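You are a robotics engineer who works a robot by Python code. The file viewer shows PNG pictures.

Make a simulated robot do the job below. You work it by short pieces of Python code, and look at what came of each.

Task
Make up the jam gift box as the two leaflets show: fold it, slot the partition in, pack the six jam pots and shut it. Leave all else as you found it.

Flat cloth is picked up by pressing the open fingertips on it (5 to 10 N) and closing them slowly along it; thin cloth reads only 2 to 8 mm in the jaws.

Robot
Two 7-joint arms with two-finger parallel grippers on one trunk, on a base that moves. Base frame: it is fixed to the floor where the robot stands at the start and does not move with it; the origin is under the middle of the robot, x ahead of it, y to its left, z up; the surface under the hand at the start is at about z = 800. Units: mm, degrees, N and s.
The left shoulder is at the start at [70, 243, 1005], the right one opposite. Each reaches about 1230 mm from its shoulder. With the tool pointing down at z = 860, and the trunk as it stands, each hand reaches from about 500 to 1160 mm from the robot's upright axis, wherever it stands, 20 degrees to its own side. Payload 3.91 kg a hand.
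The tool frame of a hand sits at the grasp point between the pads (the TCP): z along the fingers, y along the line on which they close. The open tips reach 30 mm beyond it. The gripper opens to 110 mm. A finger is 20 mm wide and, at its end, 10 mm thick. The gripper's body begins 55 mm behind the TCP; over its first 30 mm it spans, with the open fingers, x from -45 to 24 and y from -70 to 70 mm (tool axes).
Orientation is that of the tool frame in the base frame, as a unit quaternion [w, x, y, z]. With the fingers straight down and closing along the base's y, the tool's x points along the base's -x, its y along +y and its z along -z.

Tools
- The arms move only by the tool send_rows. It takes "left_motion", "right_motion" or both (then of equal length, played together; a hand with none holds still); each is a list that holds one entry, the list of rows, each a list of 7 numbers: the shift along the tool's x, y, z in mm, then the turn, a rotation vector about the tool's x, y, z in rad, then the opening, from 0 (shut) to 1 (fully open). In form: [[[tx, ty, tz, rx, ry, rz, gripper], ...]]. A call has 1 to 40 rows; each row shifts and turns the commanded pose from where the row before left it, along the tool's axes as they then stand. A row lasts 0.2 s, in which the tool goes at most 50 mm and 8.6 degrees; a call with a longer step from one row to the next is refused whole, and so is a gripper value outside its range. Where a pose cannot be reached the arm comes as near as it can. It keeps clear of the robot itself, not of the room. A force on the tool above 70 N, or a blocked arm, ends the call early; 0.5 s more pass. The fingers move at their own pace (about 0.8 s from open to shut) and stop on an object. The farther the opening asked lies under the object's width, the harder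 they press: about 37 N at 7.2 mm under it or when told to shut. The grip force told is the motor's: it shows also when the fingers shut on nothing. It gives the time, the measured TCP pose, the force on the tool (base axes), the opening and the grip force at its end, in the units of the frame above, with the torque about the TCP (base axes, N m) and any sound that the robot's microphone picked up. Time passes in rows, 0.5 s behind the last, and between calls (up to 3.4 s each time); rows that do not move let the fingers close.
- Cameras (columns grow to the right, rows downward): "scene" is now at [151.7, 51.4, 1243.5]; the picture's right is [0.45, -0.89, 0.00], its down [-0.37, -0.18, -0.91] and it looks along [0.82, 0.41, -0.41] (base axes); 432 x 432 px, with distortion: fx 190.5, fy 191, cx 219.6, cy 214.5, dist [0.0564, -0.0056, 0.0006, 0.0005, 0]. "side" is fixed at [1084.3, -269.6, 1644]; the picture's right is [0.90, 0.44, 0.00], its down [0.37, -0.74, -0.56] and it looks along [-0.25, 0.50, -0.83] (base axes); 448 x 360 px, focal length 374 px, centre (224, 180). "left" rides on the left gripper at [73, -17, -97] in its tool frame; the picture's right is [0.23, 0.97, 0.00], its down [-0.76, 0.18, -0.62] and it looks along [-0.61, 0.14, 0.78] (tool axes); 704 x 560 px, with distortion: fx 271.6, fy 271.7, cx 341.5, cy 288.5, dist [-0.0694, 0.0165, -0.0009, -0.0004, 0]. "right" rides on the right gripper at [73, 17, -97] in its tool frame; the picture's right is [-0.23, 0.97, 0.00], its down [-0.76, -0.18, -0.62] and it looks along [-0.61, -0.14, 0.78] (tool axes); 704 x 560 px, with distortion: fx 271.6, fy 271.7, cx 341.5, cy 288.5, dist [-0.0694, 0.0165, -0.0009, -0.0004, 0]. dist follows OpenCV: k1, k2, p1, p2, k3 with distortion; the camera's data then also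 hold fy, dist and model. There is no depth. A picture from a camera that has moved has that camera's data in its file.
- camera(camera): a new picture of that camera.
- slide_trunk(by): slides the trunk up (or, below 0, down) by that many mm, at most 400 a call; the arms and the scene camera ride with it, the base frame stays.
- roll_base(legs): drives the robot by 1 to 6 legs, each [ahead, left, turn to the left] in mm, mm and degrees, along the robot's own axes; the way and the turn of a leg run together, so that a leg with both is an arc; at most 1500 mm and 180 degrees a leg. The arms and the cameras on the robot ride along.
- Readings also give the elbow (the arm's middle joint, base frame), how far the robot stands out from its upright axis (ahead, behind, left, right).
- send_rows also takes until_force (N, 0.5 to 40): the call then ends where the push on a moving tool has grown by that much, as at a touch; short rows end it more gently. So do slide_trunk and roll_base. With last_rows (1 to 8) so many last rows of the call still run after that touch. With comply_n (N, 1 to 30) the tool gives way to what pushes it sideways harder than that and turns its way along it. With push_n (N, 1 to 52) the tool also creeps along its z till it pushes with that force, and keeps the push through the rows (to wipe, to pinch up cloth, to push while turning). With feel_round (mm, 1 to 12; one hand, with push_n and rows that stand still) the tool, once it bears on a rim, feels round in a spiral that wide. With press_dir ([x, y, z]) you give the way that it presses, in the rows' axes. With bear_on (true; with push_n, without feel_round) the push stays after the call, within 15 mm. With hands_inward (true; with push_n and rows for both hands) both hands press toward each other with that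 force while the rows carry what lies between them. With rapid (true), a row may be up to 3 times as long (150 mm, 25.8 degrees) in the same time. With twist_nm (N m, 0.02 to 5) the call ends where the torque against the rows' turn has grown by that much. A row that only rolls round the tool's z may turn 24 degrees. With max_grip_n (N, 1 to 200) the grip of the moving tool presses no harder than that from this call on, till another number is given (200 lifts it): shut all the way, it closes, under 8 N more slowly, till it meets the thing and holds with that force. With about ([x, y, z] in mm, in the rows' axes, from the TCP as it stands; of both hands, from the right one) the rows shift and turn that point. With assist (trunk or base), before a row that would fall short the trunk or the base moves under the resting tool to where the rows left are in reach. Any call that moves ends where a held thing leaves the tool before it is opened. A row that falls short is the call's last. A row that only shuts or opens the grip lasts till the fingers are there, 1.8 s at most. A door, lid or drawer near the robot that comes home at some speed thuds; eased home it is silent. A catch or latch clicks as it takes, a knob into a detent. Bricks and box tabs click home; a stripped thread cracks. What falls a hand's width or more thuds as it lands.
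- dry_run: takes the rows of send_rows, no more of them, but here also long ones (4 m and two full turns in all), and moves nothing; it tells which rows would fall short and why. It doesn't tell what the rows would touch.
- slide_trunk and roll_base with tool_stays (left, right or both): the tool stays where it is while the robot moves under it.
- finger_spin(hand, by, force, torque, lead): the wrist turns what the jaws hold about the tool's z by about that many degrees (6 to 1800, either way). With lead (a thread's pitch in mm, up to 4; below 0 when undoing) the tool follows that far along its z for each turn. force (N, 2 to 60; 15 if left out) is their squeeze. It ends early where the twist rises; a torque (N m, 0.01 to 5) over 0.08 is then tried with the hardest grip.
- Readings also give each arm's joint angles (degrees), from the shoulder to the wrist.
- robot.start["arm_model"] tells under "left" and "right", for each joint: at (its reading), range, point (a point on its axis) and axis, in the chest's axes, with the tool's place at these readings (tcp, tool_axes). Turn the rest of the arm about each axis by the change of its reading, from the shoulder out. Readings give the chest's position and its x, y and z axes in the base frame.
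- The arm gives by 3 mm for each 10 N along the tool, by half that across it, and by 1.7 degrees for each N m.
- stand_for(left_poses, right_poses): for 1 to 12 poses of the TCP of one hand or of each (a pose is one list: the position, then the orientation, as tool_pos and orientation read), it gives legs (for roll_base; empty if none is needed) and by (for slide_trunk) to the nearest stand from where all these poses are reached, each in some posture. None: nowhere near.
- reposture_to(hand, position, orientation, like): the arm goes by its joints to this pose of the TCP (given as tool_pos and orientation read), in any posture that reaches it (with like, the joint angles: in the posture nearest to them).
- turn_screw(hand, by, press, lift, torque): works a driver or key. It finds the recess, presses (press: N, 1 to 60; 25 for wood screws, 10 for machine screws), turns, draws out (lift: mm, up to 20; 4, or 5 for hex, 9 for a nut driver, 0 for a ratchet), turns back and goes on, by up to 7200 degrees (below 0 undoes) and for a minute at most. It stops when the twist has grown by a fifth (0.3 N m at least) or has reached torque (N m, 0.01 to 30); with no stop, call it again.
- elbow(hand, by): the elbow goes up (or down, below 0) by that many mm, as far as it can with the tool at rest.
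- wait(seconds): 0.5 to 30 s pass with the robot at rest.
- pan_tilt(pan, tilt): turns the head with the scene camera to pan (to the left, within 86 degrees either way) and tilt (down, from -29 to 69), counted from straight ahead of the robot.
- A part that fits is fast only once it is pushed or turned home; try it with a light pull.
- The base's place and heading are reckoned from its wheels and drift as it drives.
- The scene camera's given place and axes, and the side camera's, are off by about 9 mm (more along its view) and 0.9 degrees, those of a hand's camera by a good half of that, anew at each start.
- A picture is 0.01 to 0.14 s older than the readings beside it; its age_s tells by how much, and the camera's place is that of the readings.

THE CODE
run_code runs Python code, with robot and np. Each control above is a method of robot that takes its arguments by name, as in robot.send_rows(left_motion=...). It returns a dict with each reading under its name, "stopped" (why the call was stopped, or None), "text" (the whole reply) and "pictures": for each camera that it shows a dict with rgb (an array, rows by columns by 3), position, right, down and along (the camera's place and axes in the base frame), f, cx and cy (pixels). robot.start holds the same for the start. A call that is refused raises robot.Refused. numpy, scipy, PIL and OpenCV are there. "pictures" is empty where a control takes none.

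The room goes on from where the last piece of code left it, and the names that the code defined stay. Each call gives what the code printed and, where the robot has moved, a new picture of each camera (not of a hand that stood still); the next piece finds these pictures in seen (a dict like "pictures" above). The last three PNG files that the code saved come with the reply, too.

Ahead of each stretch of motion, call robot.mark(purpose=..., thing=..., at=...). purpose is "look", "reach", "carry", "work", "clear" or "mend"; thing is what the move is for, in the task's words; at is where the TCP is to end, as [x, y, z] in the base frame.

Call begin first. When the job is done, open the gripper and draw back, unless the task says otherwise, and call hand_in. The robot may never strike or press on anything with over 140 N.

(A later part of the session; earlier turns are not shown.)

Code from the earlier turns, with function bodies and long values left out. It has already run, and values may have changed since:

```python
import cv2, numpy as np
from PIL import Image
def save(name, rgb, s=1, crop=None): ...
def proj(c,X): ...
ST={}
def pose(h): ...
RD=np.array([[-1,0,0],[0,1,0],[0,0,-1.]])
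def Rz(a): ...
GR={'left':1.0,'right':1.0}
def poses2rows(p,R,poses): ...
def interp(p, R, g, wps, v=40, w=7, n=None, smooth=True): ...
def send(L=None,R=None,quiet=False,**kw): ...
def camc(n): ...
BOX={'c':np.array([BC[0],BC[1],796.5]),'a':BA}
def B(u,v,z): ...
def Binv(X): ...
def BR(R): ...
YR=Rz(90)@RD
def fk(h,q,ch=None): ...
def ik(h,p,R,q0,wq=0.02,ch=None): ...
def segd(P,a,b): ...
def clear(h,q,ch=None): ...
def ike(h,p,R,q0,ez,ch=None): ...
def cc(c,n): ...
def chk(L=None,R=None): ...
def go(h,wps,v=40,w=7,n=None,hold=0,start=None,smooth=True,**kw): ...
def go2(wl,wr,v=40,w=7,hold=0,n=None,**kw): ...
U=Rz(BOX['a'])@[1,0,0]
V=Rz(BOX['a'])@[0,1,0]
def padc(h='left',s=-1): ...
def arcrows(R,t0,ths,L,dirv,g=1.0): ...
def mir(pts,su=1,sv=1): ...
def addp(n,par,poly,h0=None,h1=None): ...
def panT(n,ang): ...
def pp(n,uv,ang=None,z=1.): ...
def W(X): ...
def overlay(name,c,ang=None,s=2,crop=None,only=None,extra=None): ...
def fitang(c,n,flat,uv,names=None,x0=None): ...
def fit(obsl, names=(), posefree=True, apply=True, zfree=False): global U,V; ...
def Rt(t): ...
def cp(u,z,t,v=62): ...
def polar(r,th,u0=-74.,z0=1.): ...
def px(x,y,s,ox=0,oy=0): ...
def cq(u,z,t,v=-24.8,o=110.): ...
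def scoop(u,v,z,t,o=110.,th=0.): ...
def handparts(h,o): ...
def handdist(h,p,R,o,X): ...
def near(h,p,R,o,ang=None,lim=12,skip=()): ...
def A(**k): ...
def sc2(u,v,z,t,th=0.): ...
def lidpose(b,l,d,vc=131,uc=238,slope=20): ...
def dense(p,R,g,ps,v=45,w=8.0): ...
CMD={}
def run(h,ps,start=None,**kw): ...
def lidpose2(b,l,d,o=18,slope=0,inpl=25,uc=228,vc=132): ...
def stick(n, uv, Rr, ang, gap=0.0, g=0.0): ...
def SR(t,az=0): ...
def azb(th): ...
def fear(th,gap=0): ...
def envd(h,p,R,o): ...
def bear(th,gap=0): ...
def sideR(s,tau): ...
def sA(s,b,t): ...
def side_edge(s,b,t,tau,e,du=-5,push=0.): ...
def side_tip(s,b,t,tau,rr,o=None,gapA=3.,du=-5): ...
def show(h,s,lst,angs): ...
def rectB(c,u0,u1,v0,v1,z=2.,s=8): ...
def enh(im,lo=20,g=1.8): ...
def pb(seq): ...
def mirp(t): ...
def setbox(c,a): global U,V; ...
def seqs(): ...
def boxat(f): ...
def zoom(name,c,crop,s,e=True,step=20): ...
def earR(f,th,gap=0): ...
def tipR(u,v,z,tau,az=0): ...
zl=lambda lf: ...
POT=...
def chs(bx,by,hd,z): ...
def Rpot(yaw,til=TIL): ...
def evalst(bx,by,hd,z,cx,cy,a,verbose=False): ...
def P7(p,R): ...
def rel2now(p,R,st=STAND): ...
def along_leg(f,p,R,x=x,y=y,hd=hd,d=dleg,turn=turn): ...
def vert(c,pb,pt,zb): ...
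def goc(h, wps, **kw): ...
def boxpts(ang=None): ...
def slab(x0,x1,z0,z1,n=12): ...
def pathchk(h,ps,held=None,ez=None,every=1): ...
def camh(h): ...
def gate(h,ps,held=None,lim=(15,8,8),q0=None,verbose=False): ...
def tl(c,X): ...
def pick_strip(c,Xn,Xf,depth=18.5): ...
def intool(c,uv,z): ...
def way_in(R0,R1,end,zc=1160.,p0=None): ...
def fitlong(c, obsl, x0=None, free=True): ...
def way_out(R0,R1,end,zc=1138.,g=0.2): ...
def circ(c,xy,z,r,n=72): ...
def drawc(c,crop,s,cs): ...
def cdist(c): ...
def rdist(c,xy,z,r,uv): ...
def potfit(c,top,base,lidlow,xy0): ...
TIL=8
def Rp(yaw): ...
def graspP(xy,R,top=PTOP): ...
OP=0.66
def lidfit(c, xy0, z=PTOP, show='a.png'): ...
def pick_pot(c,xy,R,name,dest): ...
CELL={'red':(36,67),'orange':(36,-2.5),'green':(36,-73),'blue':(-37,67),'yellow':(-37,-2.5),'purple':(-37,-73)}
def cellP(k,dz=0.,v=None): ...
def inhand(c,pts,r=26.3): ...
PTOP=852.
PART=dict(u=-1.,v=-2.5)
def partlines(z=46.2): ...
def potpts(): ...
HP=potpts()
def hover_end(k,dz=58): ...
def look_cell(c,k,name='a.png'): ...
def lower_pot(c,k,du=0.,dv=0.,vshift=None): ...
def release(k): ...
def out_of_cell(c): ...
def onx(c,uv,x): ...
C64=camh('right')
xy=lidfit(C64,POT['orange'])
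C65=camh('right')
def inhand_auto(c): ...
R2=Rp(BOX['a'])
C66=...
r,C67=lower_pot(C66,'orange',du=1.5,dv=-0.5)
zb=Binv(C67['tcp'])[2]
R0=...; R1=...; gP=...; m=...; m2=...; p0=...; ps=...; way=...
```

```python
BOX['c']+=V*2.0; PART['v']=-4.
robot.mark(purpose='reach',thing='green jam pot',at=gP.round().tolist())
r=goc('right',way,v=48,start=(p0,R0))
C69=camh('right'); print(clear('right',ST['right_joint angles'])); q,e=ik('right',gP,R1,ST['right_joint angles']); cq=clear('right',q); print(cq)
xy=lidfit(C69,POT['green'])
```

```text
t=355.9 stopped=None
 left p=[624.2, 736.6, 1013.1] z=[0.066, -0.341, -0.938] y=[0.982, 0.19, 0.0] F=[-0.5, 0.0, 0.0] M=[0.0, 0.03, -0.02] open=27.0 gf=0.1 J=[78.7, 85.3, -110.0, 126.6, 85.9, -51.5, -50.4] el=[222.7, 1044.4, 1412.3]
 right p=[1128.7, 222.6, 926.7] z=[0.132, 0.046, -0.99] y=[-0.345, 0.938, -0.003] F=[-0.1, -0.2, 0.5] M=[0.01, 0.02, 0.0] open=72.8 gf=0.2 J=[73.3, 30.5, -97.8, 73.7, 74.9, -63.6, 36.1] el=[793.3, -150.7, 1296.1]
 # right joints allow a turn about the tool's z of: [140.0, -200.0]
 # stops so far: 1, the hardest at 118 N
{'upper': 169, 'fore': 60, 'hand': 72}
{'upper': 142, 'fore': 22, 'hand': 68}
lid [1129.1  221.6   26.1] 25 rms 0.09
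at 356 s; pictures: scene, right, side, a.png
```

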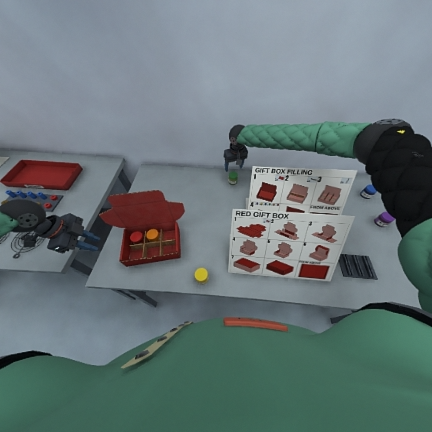

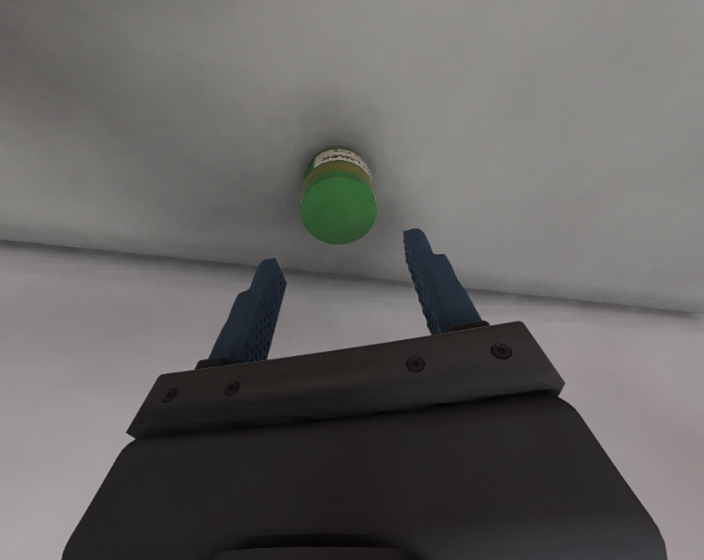

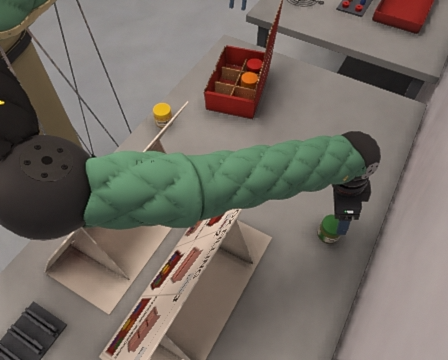

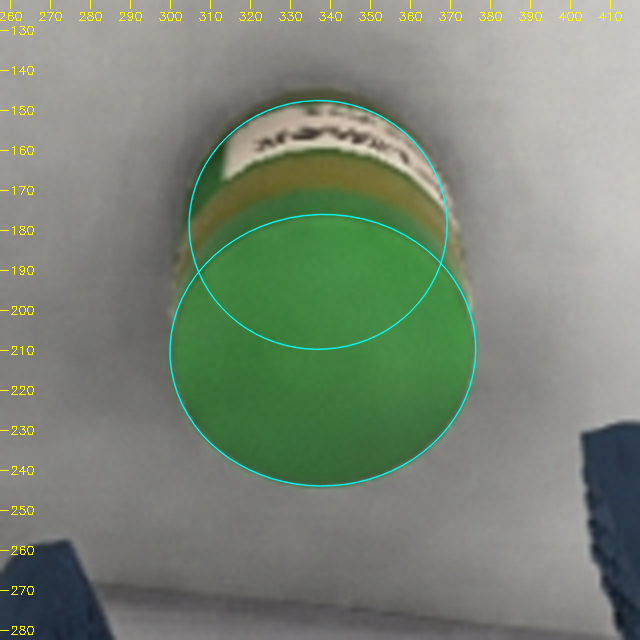

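```python
DEP=7.5; HP=potpts(); CELL['green']=(36,-73)
r=pick_pot(C69,xy,R1,'green',cellP('green'))
C70=camh('right'); inhand_auto(C70); zoom('b.png',C70,(230,130,450,350),3)
if 46<r['right_opening']<55 and r['right_gripper_force']>15:
    p0,R0=C70['tcp'],C70['Rt']; R2=Rp(BOX['a'])
    way=[(p0+[-15,10,130],R0,0),(np.array([1020,290,1120.]),Rp(17),0),(np.array([850,330,1150.]),Rp(14),0),(B(-25,-215,320),R2,0)]+hover_end('green')[1:]
    ps=interp(p0,R0,0,way,v=46,w=8); m=gate('right',ps,HP); m2=gate('right',ps+[(cellP('green'),R2,0.5)])
    if m['heldL']>15 and m2['arm']>20 and m['heldB']>5 and m['handB']>5:
        r=goc('right',way,v=46,start=(p0,R0))
        C71=camh('right'); look_cell(C71,'green')
```

```text
t=358.3 stopped=None
 left p=[624.6, 736.6, 1012.8] z=[0.065, -0.342, -0.937] y=[0.982, 0.19, -0.001] F=[-0.6, -0.8, 0.1] M=[-0.02, 0.01, 0.03] open=27.0 gf=0.2 J=[78.6, 85.3, -110.0, 126.6, 85.9, -51.5, -50.4] el=[224.7, 1043.1, 1412.2]
 right p=[1126.6, 221.5, 878.0] z=[0.135, 0.048, -0.99] y=[-0.345, 0.938, -0.001] F=[-0.2, 0.5, 0.6] M=[0.0, -0.03, 0.03] open=52.1 gf=21.1 J=[70.5, 29.0, -98.6, 70.5, 73.7, -60.4, 35.4] el=[786.1, -138.6, 1272.6]
 # left_mean force: [-0.08, -0.37, 0.04]
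 # right_mean force: [-0.08, -0.07, 0.76]
 # right joints allow a turn about the tool's z of: [140.0, -200.0]
 # stops so far: 1, the hardest at 118 N
t=359.2 stopped=None
 left p=[624.0, 736.5, 1013.1] z=[0.065, -0.342, -0.937] y=[0.982, 0.19, -0.001] F=[0.2, 0.5, -1.0] M=[-0.01, -0.01, 0.0] open=27.0 gf=0.0 J=[78.6, 85.3, -110.0, 126.5, 85.8, -51.3, -50.4] el=[226.9, 1044.5, 1412.2]
 right p=[1125.0, 221.7, 913.6] z=[0.135, 0.048, -0.99] y=[-0.345, 0.938, -0.001] F=[0.4, 0.3, -1.7] M=[-0.01, 0.02, 0.02] open=52.1 gf=21.7 J=[72.5, 30.3, -98.2, 73.3, 74.3, -62.5, 36.3] el=[791.3, -149.0, 1288.3]
 # right joints allow a turn about the tool's z of: [140.0, -200.0]
 # stops so far: 1, the hardest at 118 N
far rim row 295.0 (red pot: 299.5)
20 {'heldL': 96, 'heldB': 10, 'handL': 45, 'handB': 12, 'arm': 56} [  70.   10. -104.  101.   58.  -78.   96.]
21 {'heldL': 999, 'heldB': 999, 'handL': 45, 'handB': -1, 'arm': 30} [  67.    9. -107.   96.   55.  -75.   95.]
t=363.7 stopped=None
 left p=[624.4, 736.4, 1013.2] z=[0.066, -0.341, -0.938] y=[0.982, 0.19, 0.0] F=[1.0, -0.2, 0.2] M=[0.01, 0.01, -0.02] open=27.0 gf=0.0 J=[78.6, 85.1, -110.0, 126.7, 85.5, -51.5, -49.9] el=[226.0, 1043.5, 1409.9]
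 right p=[749.6, 523.3, 934.8] z=[0.134, 0.026, -0.991] y=[-0.18, 0.984, 0.002] F=[0.1, 0.2, -2.4] M=[0.0, -0.01, -0.01] open=52.1 gf=21.7 J=[70.9, 10.2, -104.6, 101.7, 58.9, -77.5, 96.3] el=[806.7, 37.3, 1256.2]
 # right joints allow a turn about the tool's z of: [120.0, -280.0]
 # stops so far: 1, the hardest at 118 N
tcp [ 33.5 -73.2 134.1] target [ 31.8 -73.   75.4] {'upper': 135, 'fore': 76, 'hand': 203}
at 364 s; pictures: scene, right, side, b.png, a.png
```

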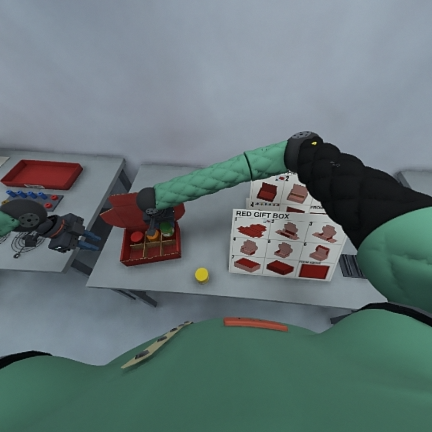

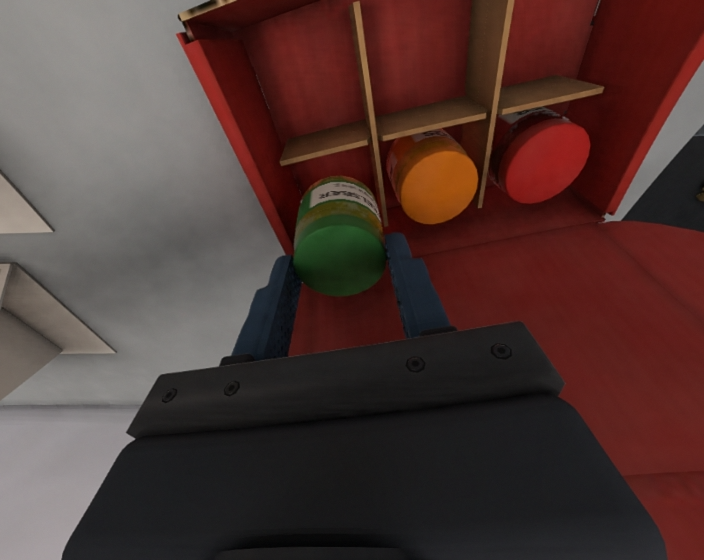

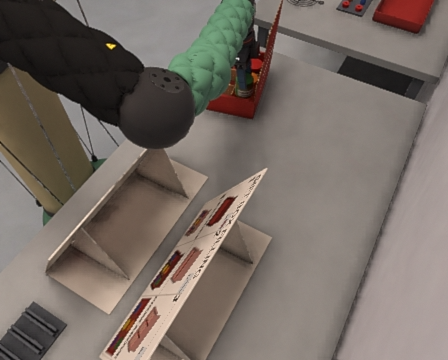

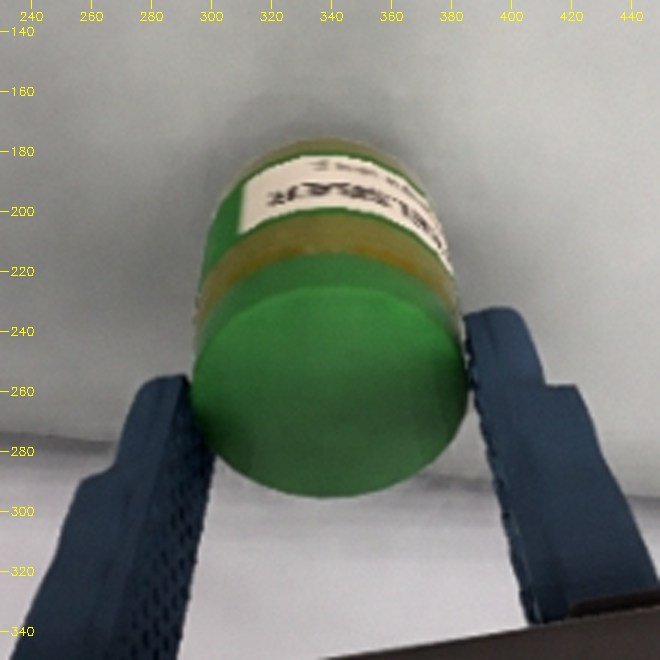

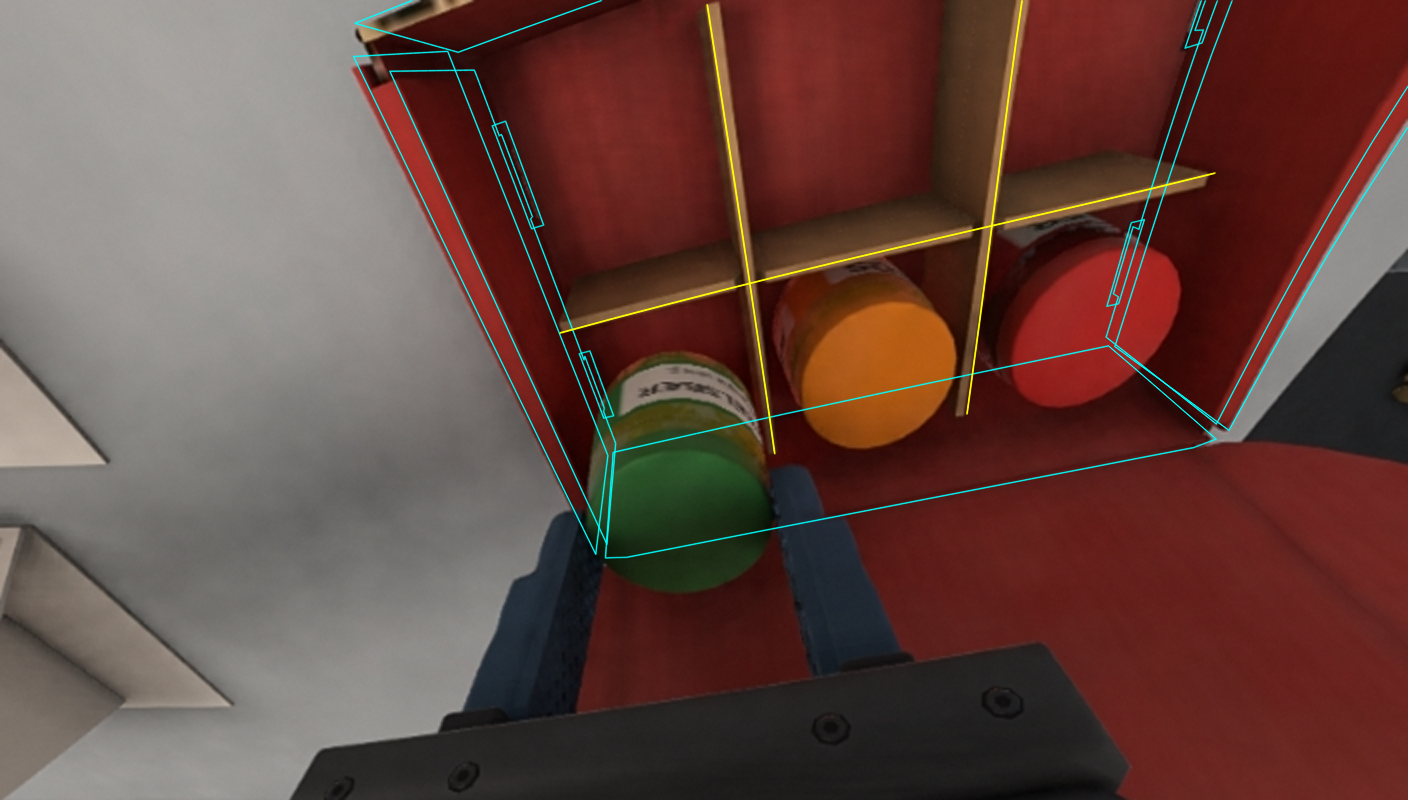

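```python
r,C72=lower_pot(C71,'green',du=1.5,dv=-0.5,vshift=6.)
zb=Binv(C72['tcp'])[2]
if zb<83:
    robot.mark(purpose='clear',thing='green jam pot',at=(pose('right')[0]+[0,0,50]).round().tolist())
    r=send(R=[[0,0,0,0,0,0,0.505],[0,0,0,0,0,0,0.515],[0,0,0,0,0,0,0.515]]); C73=camh('right')
    save('b.png',np.hstack([enh(C72['rgb'])[60:340,150:520],enh(C73['rgb'])[60:340,150:520]]),2)
```

```text
t=367.0 stopped=stopped in row 13 (right hand): the force on the tool changed by as much as was asked; the commanded pose now lies on the row's line, as far along as the tool got
 left p=[624.6, 736.9, 1012.7] z=[0.065, -0.342, -0.937] y=[0.982, 0.19, -0.001] F=[-0.2, 0.2, -0.4] M=[0.02, 0.01, -0.01] open=27.0 gf=0.0 J=[78.5, 84.9, -110.1, 126.5, 85.5, -51.4, -49.9] el=[224.5, 1044.8, 1415.4]
 right p=[750.6, 530.2, 881.8] z=[0.134, 0.024, -0.991] y=[-0.18, 0.984, -0.0] F=[-0.9, 0.5, -0.8] M=[0.01, 0.01, -0.01] open=52.1 gf=21.8 J=[67.5, 8.8, -106.4, 96.9, 56.0, -74.6, 95.2] el=[796.6, 47.3, 1229.1]
 # right joints allow a turn about the tool's z of: [120.0, -280.0]
 # stops so far: 1, the hardest at 118 N
 # stopped in row 13 (right hand): the force on the tool changed by as much as was asked; the commanded pose now lies on the row's line, as far along as the tool got
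down at [ 35.5 -68.7  81.1]
t=367.9 stopped=None
 left p=[624.5, 736.7, 1012.9] z=[0.065, -0.342, -0.937] y=[0.982, 0.19, -0.001] F=[0.0, -0.1, -0.1] M=[-0.01, -0.03, 0.0] open=27.0 gf=0.1 J=[78.5, 84.9, -110.1, 126.5, 85.5, -51.4, -49.9] el=[224.5, 1044.8, 1415.4]
 right p=[750.0, 529.4, 880.0] z=[0.14, 0.025, -0.99] y=[-0.182, 0.983, -0.001] F=[-0.3, -0.4, -0.2] M=[0.0, 0.02, 0.02] open=56.3 gf=0.0 J=[67.5, 8.8, -106.6, 97.1, 55.5, -74.7, 95.4] el=[797.7, 48.6, 1225.7]
 # left_mean force: [0.13, -0.41, -0.01]
 # right_mean force: [0.29, 0.56, -0.23]
 # right joints allow a turn about the tool's z of: [120.0, -280.0]
 # stops so far: 1, the hardest at 118 N
at 368 s; pictures: scene, right, side, b.png
```

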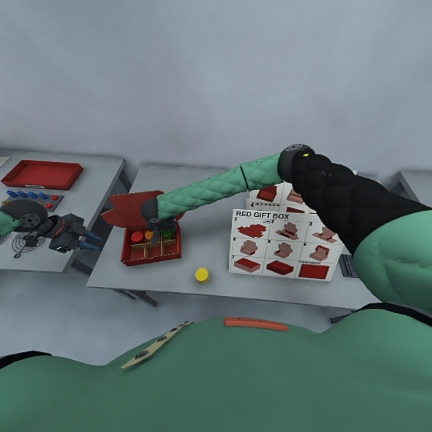

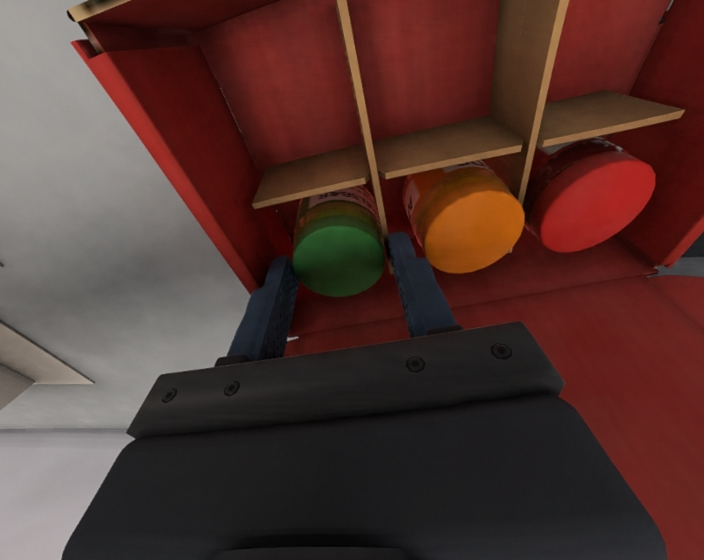

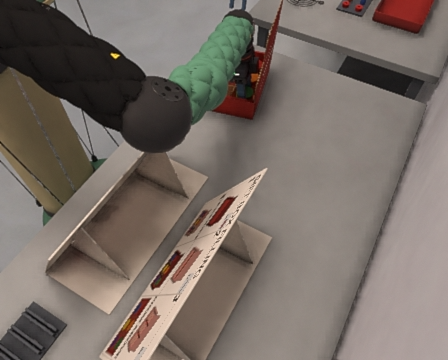

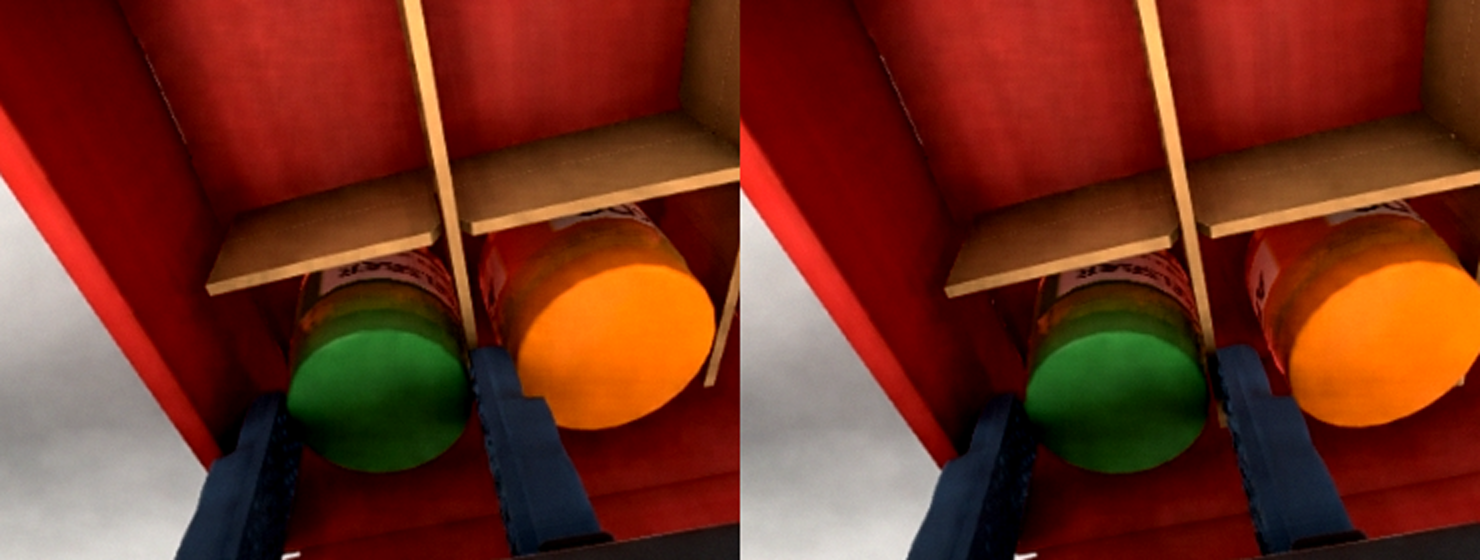

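```python
TIL_BACK=TIL
def Rv(yaw): return Rz(yaw)@RD
p0,R0=C73['tcp'],C73['Rt']; R1=Rv(20); gP=graspP(POT['blue'],R1)
way=[(p0+[0,0,34],R0,0.515)]+out_of_cell(C73)[1:]+[(np.array([750,270,1135.]),Rv(13),OP),(np.array([860,-20,1140.]),Rv(15),OP),(np.array([990,-330,1125.]),Rv(18),OP),(gP+[-8,25,150],R1,OP),(gP+[0,0,48],R1,OP)]
ps=interp(p0,R0,GR['right'],way,v=48,w=8); m=gate('right',ps); m2=gate('right',ps+[(gP,R1,OP)]); n=len(ps)
pl,Rl=pose('left'); PL=interp(pl,Rl,GR['left'],[(pl+V*75-U*10,Rl,GR['left'])],n=8); PL=[(pl,Rl,GR['left'])]*4+PL; PL+=[PL[-1]]*(n-len(PL))
rowsL=poses2rows(pl,Rl,PL); rowsR=poses2rows(p0,R0,ps); chk(rowsL,rowsR)
if m['handL']>15 and m2['arm']>18:
    robot.mark(purpose='reach',thing='blue jam pot',at=gP.round().tolist())
    r=send(rowsL,rowsR); CMD['left']=PL[-1][:2]
    C74=camh('right'); xy=lidfit(C74,POT['blue']); S74=camc('scene'); D74=camc('side')
    Image.fromarray(np.hstack([zoom(None,S74,(110,210,190,275),9,step=10)[:580],zoom(None,D74,(198,40,278,125),7,step=10)[:580]])).save('b.png')
```

```text
30 {'heldL': 999, 'heldB': 999, 'handL': 25, 'handB': 5, 'arm': 48} [  69.   67. -100.   56.  100.  -61.  -24.]
31 {'heldL': 999, 'heldB': 999, 'handL': 25, 'handB': 5, 'arm': 48} [  65.   63. -100.   51.  102.  -58.  -27.]
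t=375.0 stopped=None
 left p=[599.3, 806.7, 1012.4] z=[0.064, -0.342, -0.937] y=[0.983, 0.186, -0.0] F=[-0.6, -0.1, 0.2] M=[0.03, -0.02, 0.01] open=27.0 gf=0.0 J=[77.7, 91.1, -109.1, 122.4, 92.0, -52.4, -62.8] el=[169.5, 1043.4, 1426.0]
 right p=[1040.3, -484.4, 921.6] z=[-0.007, 0.005, -1.0] y=[-0.347, 0.938, 0.007] F=[-0.7, 0.7, 0.4] M=[0.04, 0.04, -0.03] open=72.1 gf=0.1 J=[68.9, 66.8, -99.1, 56.4, 99.8, -61.8, -24.2] el=[593.9, -421.9, 1349.5]
 # left joints allow a turn about the tool's z of: [110.0, -230.0]
 # right joints allow a turn about the tool's z of: [200.0, -140.0]
 # stops so far: 1, the hardest at 118 N
lid [1043.3 -491.9   26.3] 25 rms 0.07
at 375 s; pictures: scene, right, left, side, a.png, b.png
```

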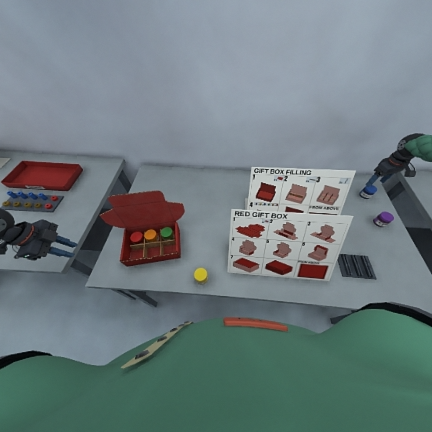

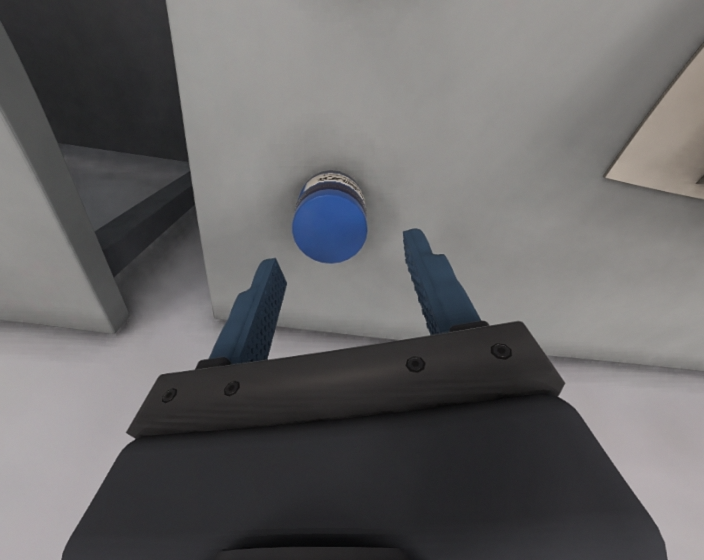

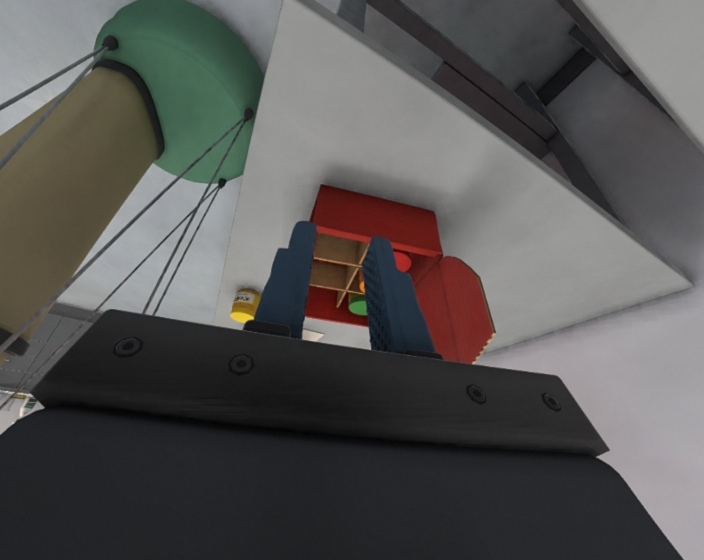

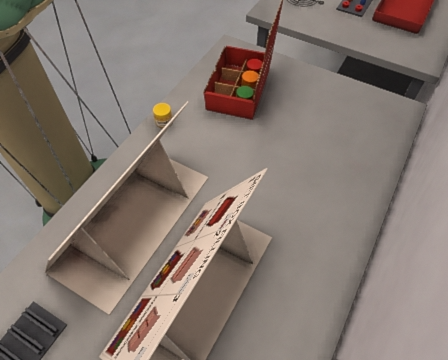

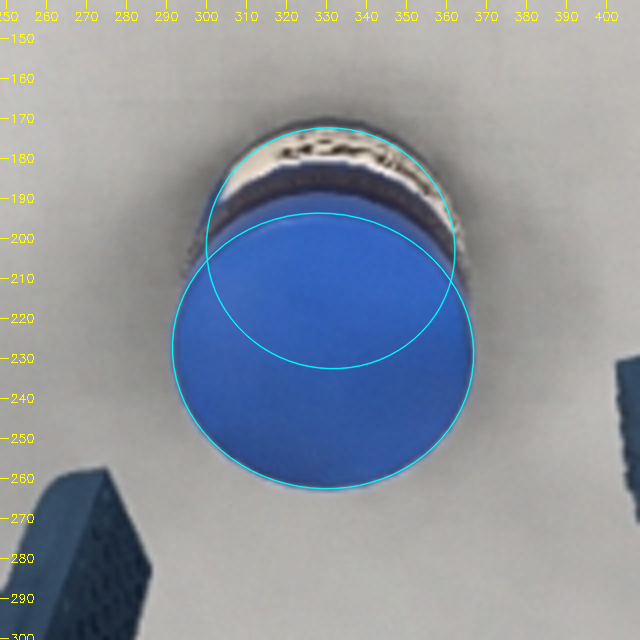

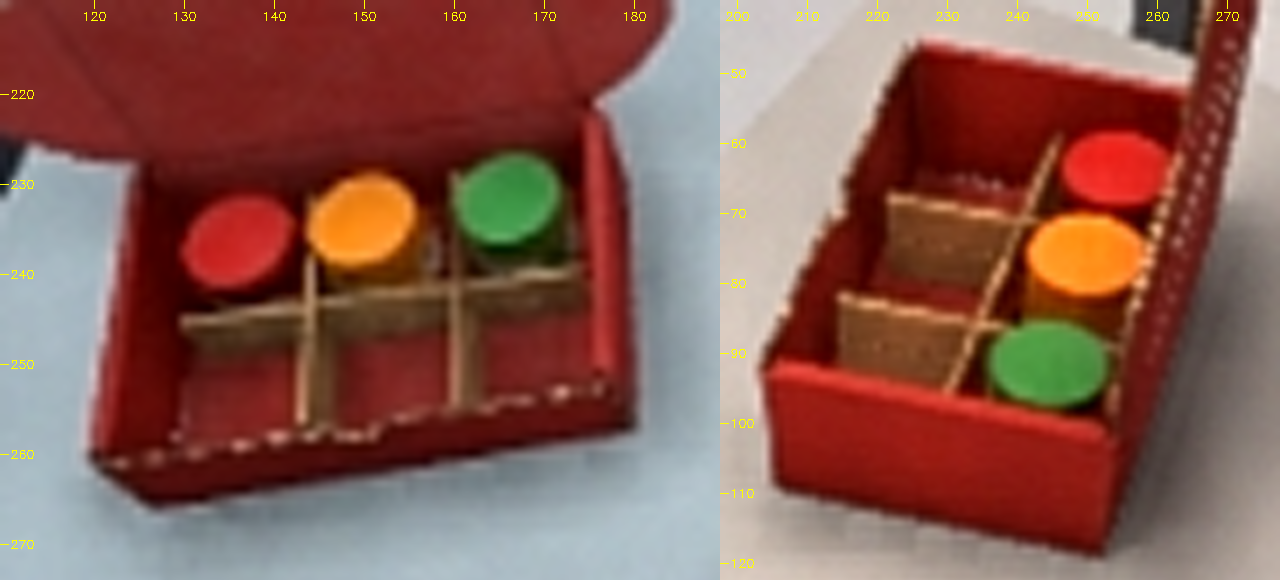

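```python
CELL.update(blue=(-34,70.5),yellow=(-34,-3),purple=(-34,-74.5)); PART['v']=-3.
def cellR(k): return BR(YR) if CELL[k][0]<0 else Rp(BOX['a'])
def cellP(k,dz=0.): u,v=CELL[k]; return graspP(B(u,v,0)[:2],cellR(k),PTOP+2.2+dz)
def hover_end(k,dz=58):
    R=cellR(k); u,v=CELL[k]; h=cellP(k,dz); hb=Binv(h)
    return [(B(-40,min(-140,v-130),290),R,0),(B(hb[0]-3,v-25,hb[2]+70),R,0),(B(hb[0],v-2,hb[2]+22),R,0),(h,R,0)]
def lower_pot(c,k,du=0.,dv=0.):
    R=cellR(k); t=cellP(k)+du*U+dv*V; p0=c['tcp']; ps=[]
    zs=np.r_[np.linspace(p0[2],t[2]+7,11)[1:],t[2]+np.array([4.5,2,-0.5,-3,-5.5])]
    for i,z in enumerate(zs): f=min(1,(i+1)/2); ps.append((np.r_[p0[:2]+(t[:2]-p0[:2])*f,z],R,0.))
    rows=poses2rows(p0,c['Rt'],ps); chk(R=rows); r=send(R=rows,until_force=5); c2=camh('right'); print('down at',np.round(Binv(c2['tcp']),1)); return r,c2
a_=np.linspace(0,2*np.pi,12,endpoint=False); HP0=np.vstack([np.c_[27*np.cos(a_),27*np.sin(a_),np.full(12,24+h)] for h in (0,25,52)])
r=pick_pot(C74,xy,R1,'blue',cellP('blue'))
C75=camh('right'); zoom('b.png',C75,(230,130,450,350),3)
if 46<r['right_opening']<55 and r['right_gripper_force']>15:
    p0,R0=C75['tcp'],C75['Rt']; R2=cellR('blue')
    way=[(p0+[-8,25,130],R0,0),(np.array([985,-330,1175.]),Rv(35),0),(np.array([860,-20,1182.]),Rv(62),0),(np.array([740,290,1178.]),Rv(92),0)]+hover_end('blue')
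    ps=interp(p0,R0,0,way,v=46,w=8); m=gate('right',ps,HP0); m2=gate('right',ps+[(cellP('blue'),R2,0.5)])
    if m['heldL']>15 and m2['arm']>20 and m['heldB']>5 and m['handB']>5:
        r=goc('right',way,v=46,start=(p0,R0))
        C76=camh('right'); look_cell(C76,'blue')
```

```text
t=378.0 stopped=None
 left p=[599.3, 806.6, 1012.5] z=[0.064, -0.342, -0.937] y=[0.983, 0.186, -0.0] F=[0.2, 0.2, 0.2] M=[0.02, 0.01, 0.03] open=27.0 gf=0.0 J=[77.9, 91.4, -108.8, 122.6, 92.1, -52.8, -62.8] el=[165.3, 1042.2, 1420.4]
 right p=[1044.1, -494.1, 877.1] z=[0.002, 0.0, -1.0] y=[-0.343, 0.939, -0.0] F=[0.3, 0.5, -0.7] M=[0.01, -0.01, -0.01] open=52.4 gf=21.9 J=[66.5, 63.5, -100.8, 50.5, 103.3, -58.5, -27.4] el=[614.0, -404.7, 1319.6]
 # left_mean force: [-0.12, 0.08, 0.0]
 # right_mean force: [0.05, -0.06, -0.01]
 # right joints allow a turn about the tool's z of: [200.0, -140.0]
 # stops so far: 1, the hardest at 118 N
t=379.1 stopped=None
 left p=[599.9, 807.1, 1013.1] z=[0.064, -0.342, -0.937] y=[0.983, 0.186, -0.0] F=[-1.1, -0.1, -0.4] M=[0.01, -0.02, -0.01] open=27.0 gf=0.0 J=[77.9, 91.3, -108.8, 122.6, 92.2, -52.8, -62.8] el=[165.3, 1042.2, 1420.4]
 right p=[1044.1, -493.6, 912.9] z=[0.002, 0.0, -1.0] y=[-0.343, 0.939, -0.0] F=[-0.1, -0.8, -2.6] M=[0.0, -0.02, -0.01] open=52.4 gf=22.2 J=[69.0, 66.0, -100.0, 54.4, 100.8, -61.0, -25.3] el=[600.4, -414.7, 1340.8]
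 # right joints allow a turn about the tool's z of: [200.0, -140.0]
 # stops so far: 1, the hardest at 118 N
34 {'heldL': 30, 'heldB': 13, 'handL': 76, 'handB': 40, 'arm': 101} [  70.   -6. -106.   89.   70.  -78.    8.]
35 {'heldL': 999, 'heldB': 999, 'handL': 76, 'handB': 6, 'arm': 66} [  67.   -7. -108.   85.   67.  -74.    7.]
t=386.9 stopped=None
 left p=[600.4, 808.8, 1011.6] z=[0.064, -0.339, -0.939] y=[0.982, 0.187, -0.0] F=[0.1, -0.2, 0.6] M=[-0.04, 0.04, 0.02] open=27.0 gf=0.2 J=[78.4, 91.1, -109.3, 123.1, 91.2, -52.8, -61.6] el=[170.7, 1041.8, 1423.6]
 right p=[660.1, 652.8, 931.8] z=[-0.001, -0.004, -1.0] y=[-0.983, -0.182, 0.002] F=[0.4, 0.1, -1.8] M=[0.01, -0.03, 0.03] open=52.4 gf=21.5 J=[70.4, -5.0, -106.0, 91.2, 69.3, -76.9, 9.2] el=[783.6, 179.2, 1250.9]
 # right joints allow a turn about the tool's z of: [190.0, -180.0]
 # stops so far: 1, the hardest at 118 N
tcp [-32.2  70.  129.7] target [-34.   70.5  75.7] {'upper': 121, 'fore': 106, 'hand': 334}
at 387 s; pictures: scene, right, side, b.png, a.png
```

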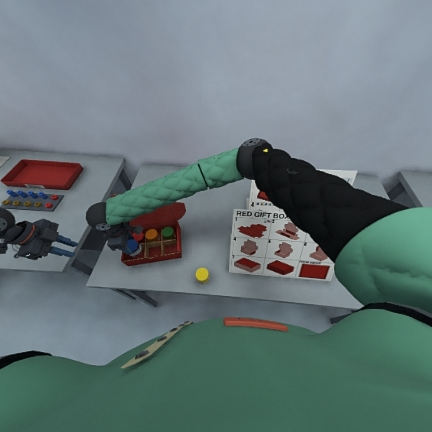

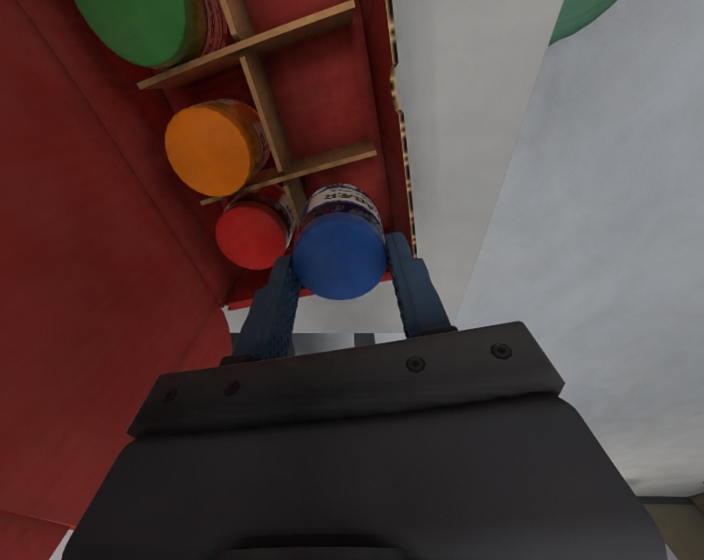

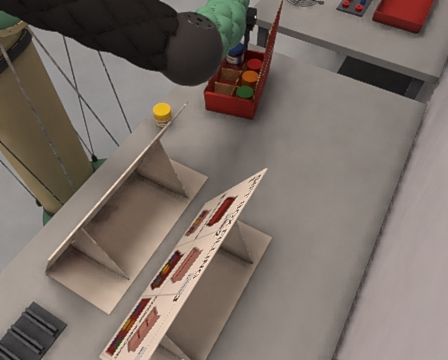

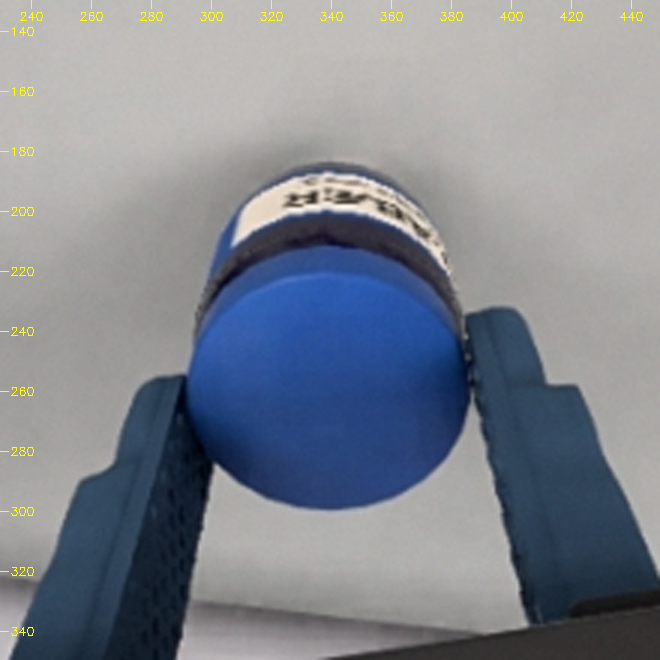

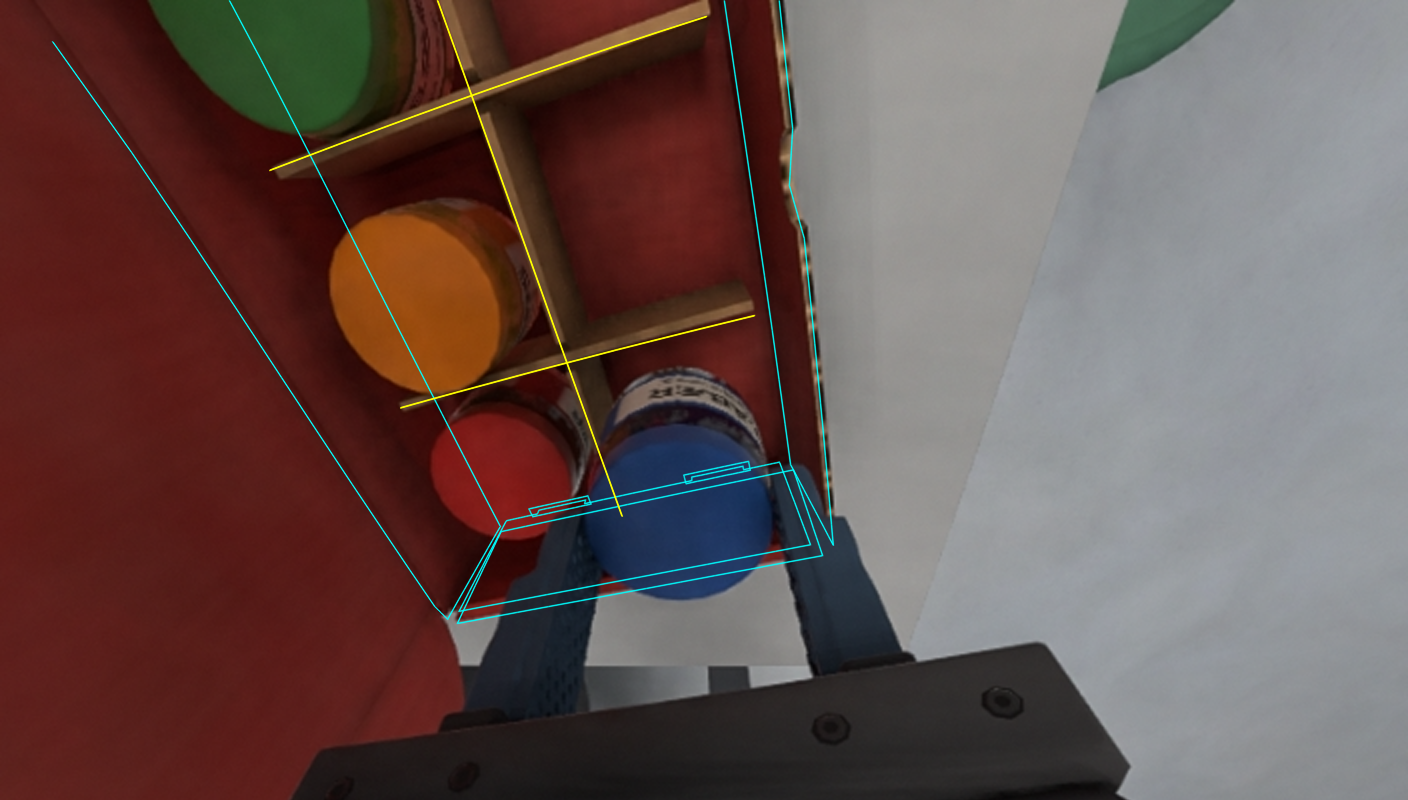

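```python
r,C77=lower_pot(C76,'blue',du=-0.5,dv=-0.5)
def release(k,o=0.52):
    robot.mark(purpose='clear',thing=k+' jam pot',at=(pose('right')[0]+[0,0,50]).round().tolist())
    r=send(R=[[0,0,0,0,0,0,0.505],[0,0,0,0,0,0,o],[0,0,0,0,0,0,o]],quiet=True); print(r['right_opening'],r['right_ft_force'],[l for l in r['text'].split('\n') if 'heard' in l]); return camh('right')
if Binv(C77['tcp'])[2]<83:
    C78=release('blue'); p0,R0=C78['tcp'],C78['Rt']
    save('b.png',np.hstack([enh(C77['rgb'])[60:340,150:520],enh(C78['rgb'])[60:340,150:520]]),2)
    R1=BR(YR); gP=graspP(POT['yellow'],R1)
    way=[(p0+[0,0,34],R0,0.52),(B(-45,40,150),R0,0.6),(gP+[18,75,85],R1,OP),(gP+[0,0,48],R1,OP)]
    ps=interp(p0,R0,GR['right'],way,v=42,w=8); m=gate('right',ps); m2=gate('right',ps+[(gP,R1,OP)])
    print(robot.dry_run(right_motion=[poses2rows(p0,R0,ps+[(gP,R1,OP)])])['text'])
```

```text
t=390.2 stopped=stopped in row 14 (right hand): the force on the tool changed by as much as was asked; the commanded pose now lies on the row's line, as far along as the tool got
 left p=[600.8, 809.0, 1011.3] z=[0.064, -0.339, -0.939] y=[0.982, 0.187, -0.0] F=[-0.4, 0.4, 0.9] M=[0.0, 0.02, -0.01] open=27.0 gf=0.0 J=[78.3, 91.0, -109.4, 123.0, 91.2, -52.7, -61.6] el=[172.5, 1040.5, 1428.1]
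 right p=[656.4, 651.8, 879.9] z=[-0.002, -0.006, -1.0] y=[-0.983, -0.182, 0.003] F=[-1.2, 0.1, -0.8] M=[0.01, -0.01, 0.01] open=52.4 gf=21.3 J=[67.3, -5.8, -108.3, 87.5, 66.9, -74.3, 8.1] el=[769.9, 182.8, 1224.1]
 # right joints allow a turn about the tool's z of: [190.0, -180.0]
 # stops so far: 1, the hardest at 118 N
 # stopped in row 14 (right hand): the force on the tool changed by as much as was asked; the commanded pose now lies on the row's line, as far along as the tool got
down at [-34.6  71.   77.9]
57.2 [0.3, 0.7, 0.2] []
11 {'heldL': 999, 'heldB': 999, 'handL': 101, 'handB': 7, 'arm': 58} [  70.   21. -116.  126.   54.  -76.   22.]
12 {'heldL': 999, 'heldB': 999, 'handL': 78, 'handB': 7, 'arm': 27} [  67.   21. -118.  122.   51.  -74.   21.]
every row is in reach
at 391 s; pictures: scene, right, side, b.png
```

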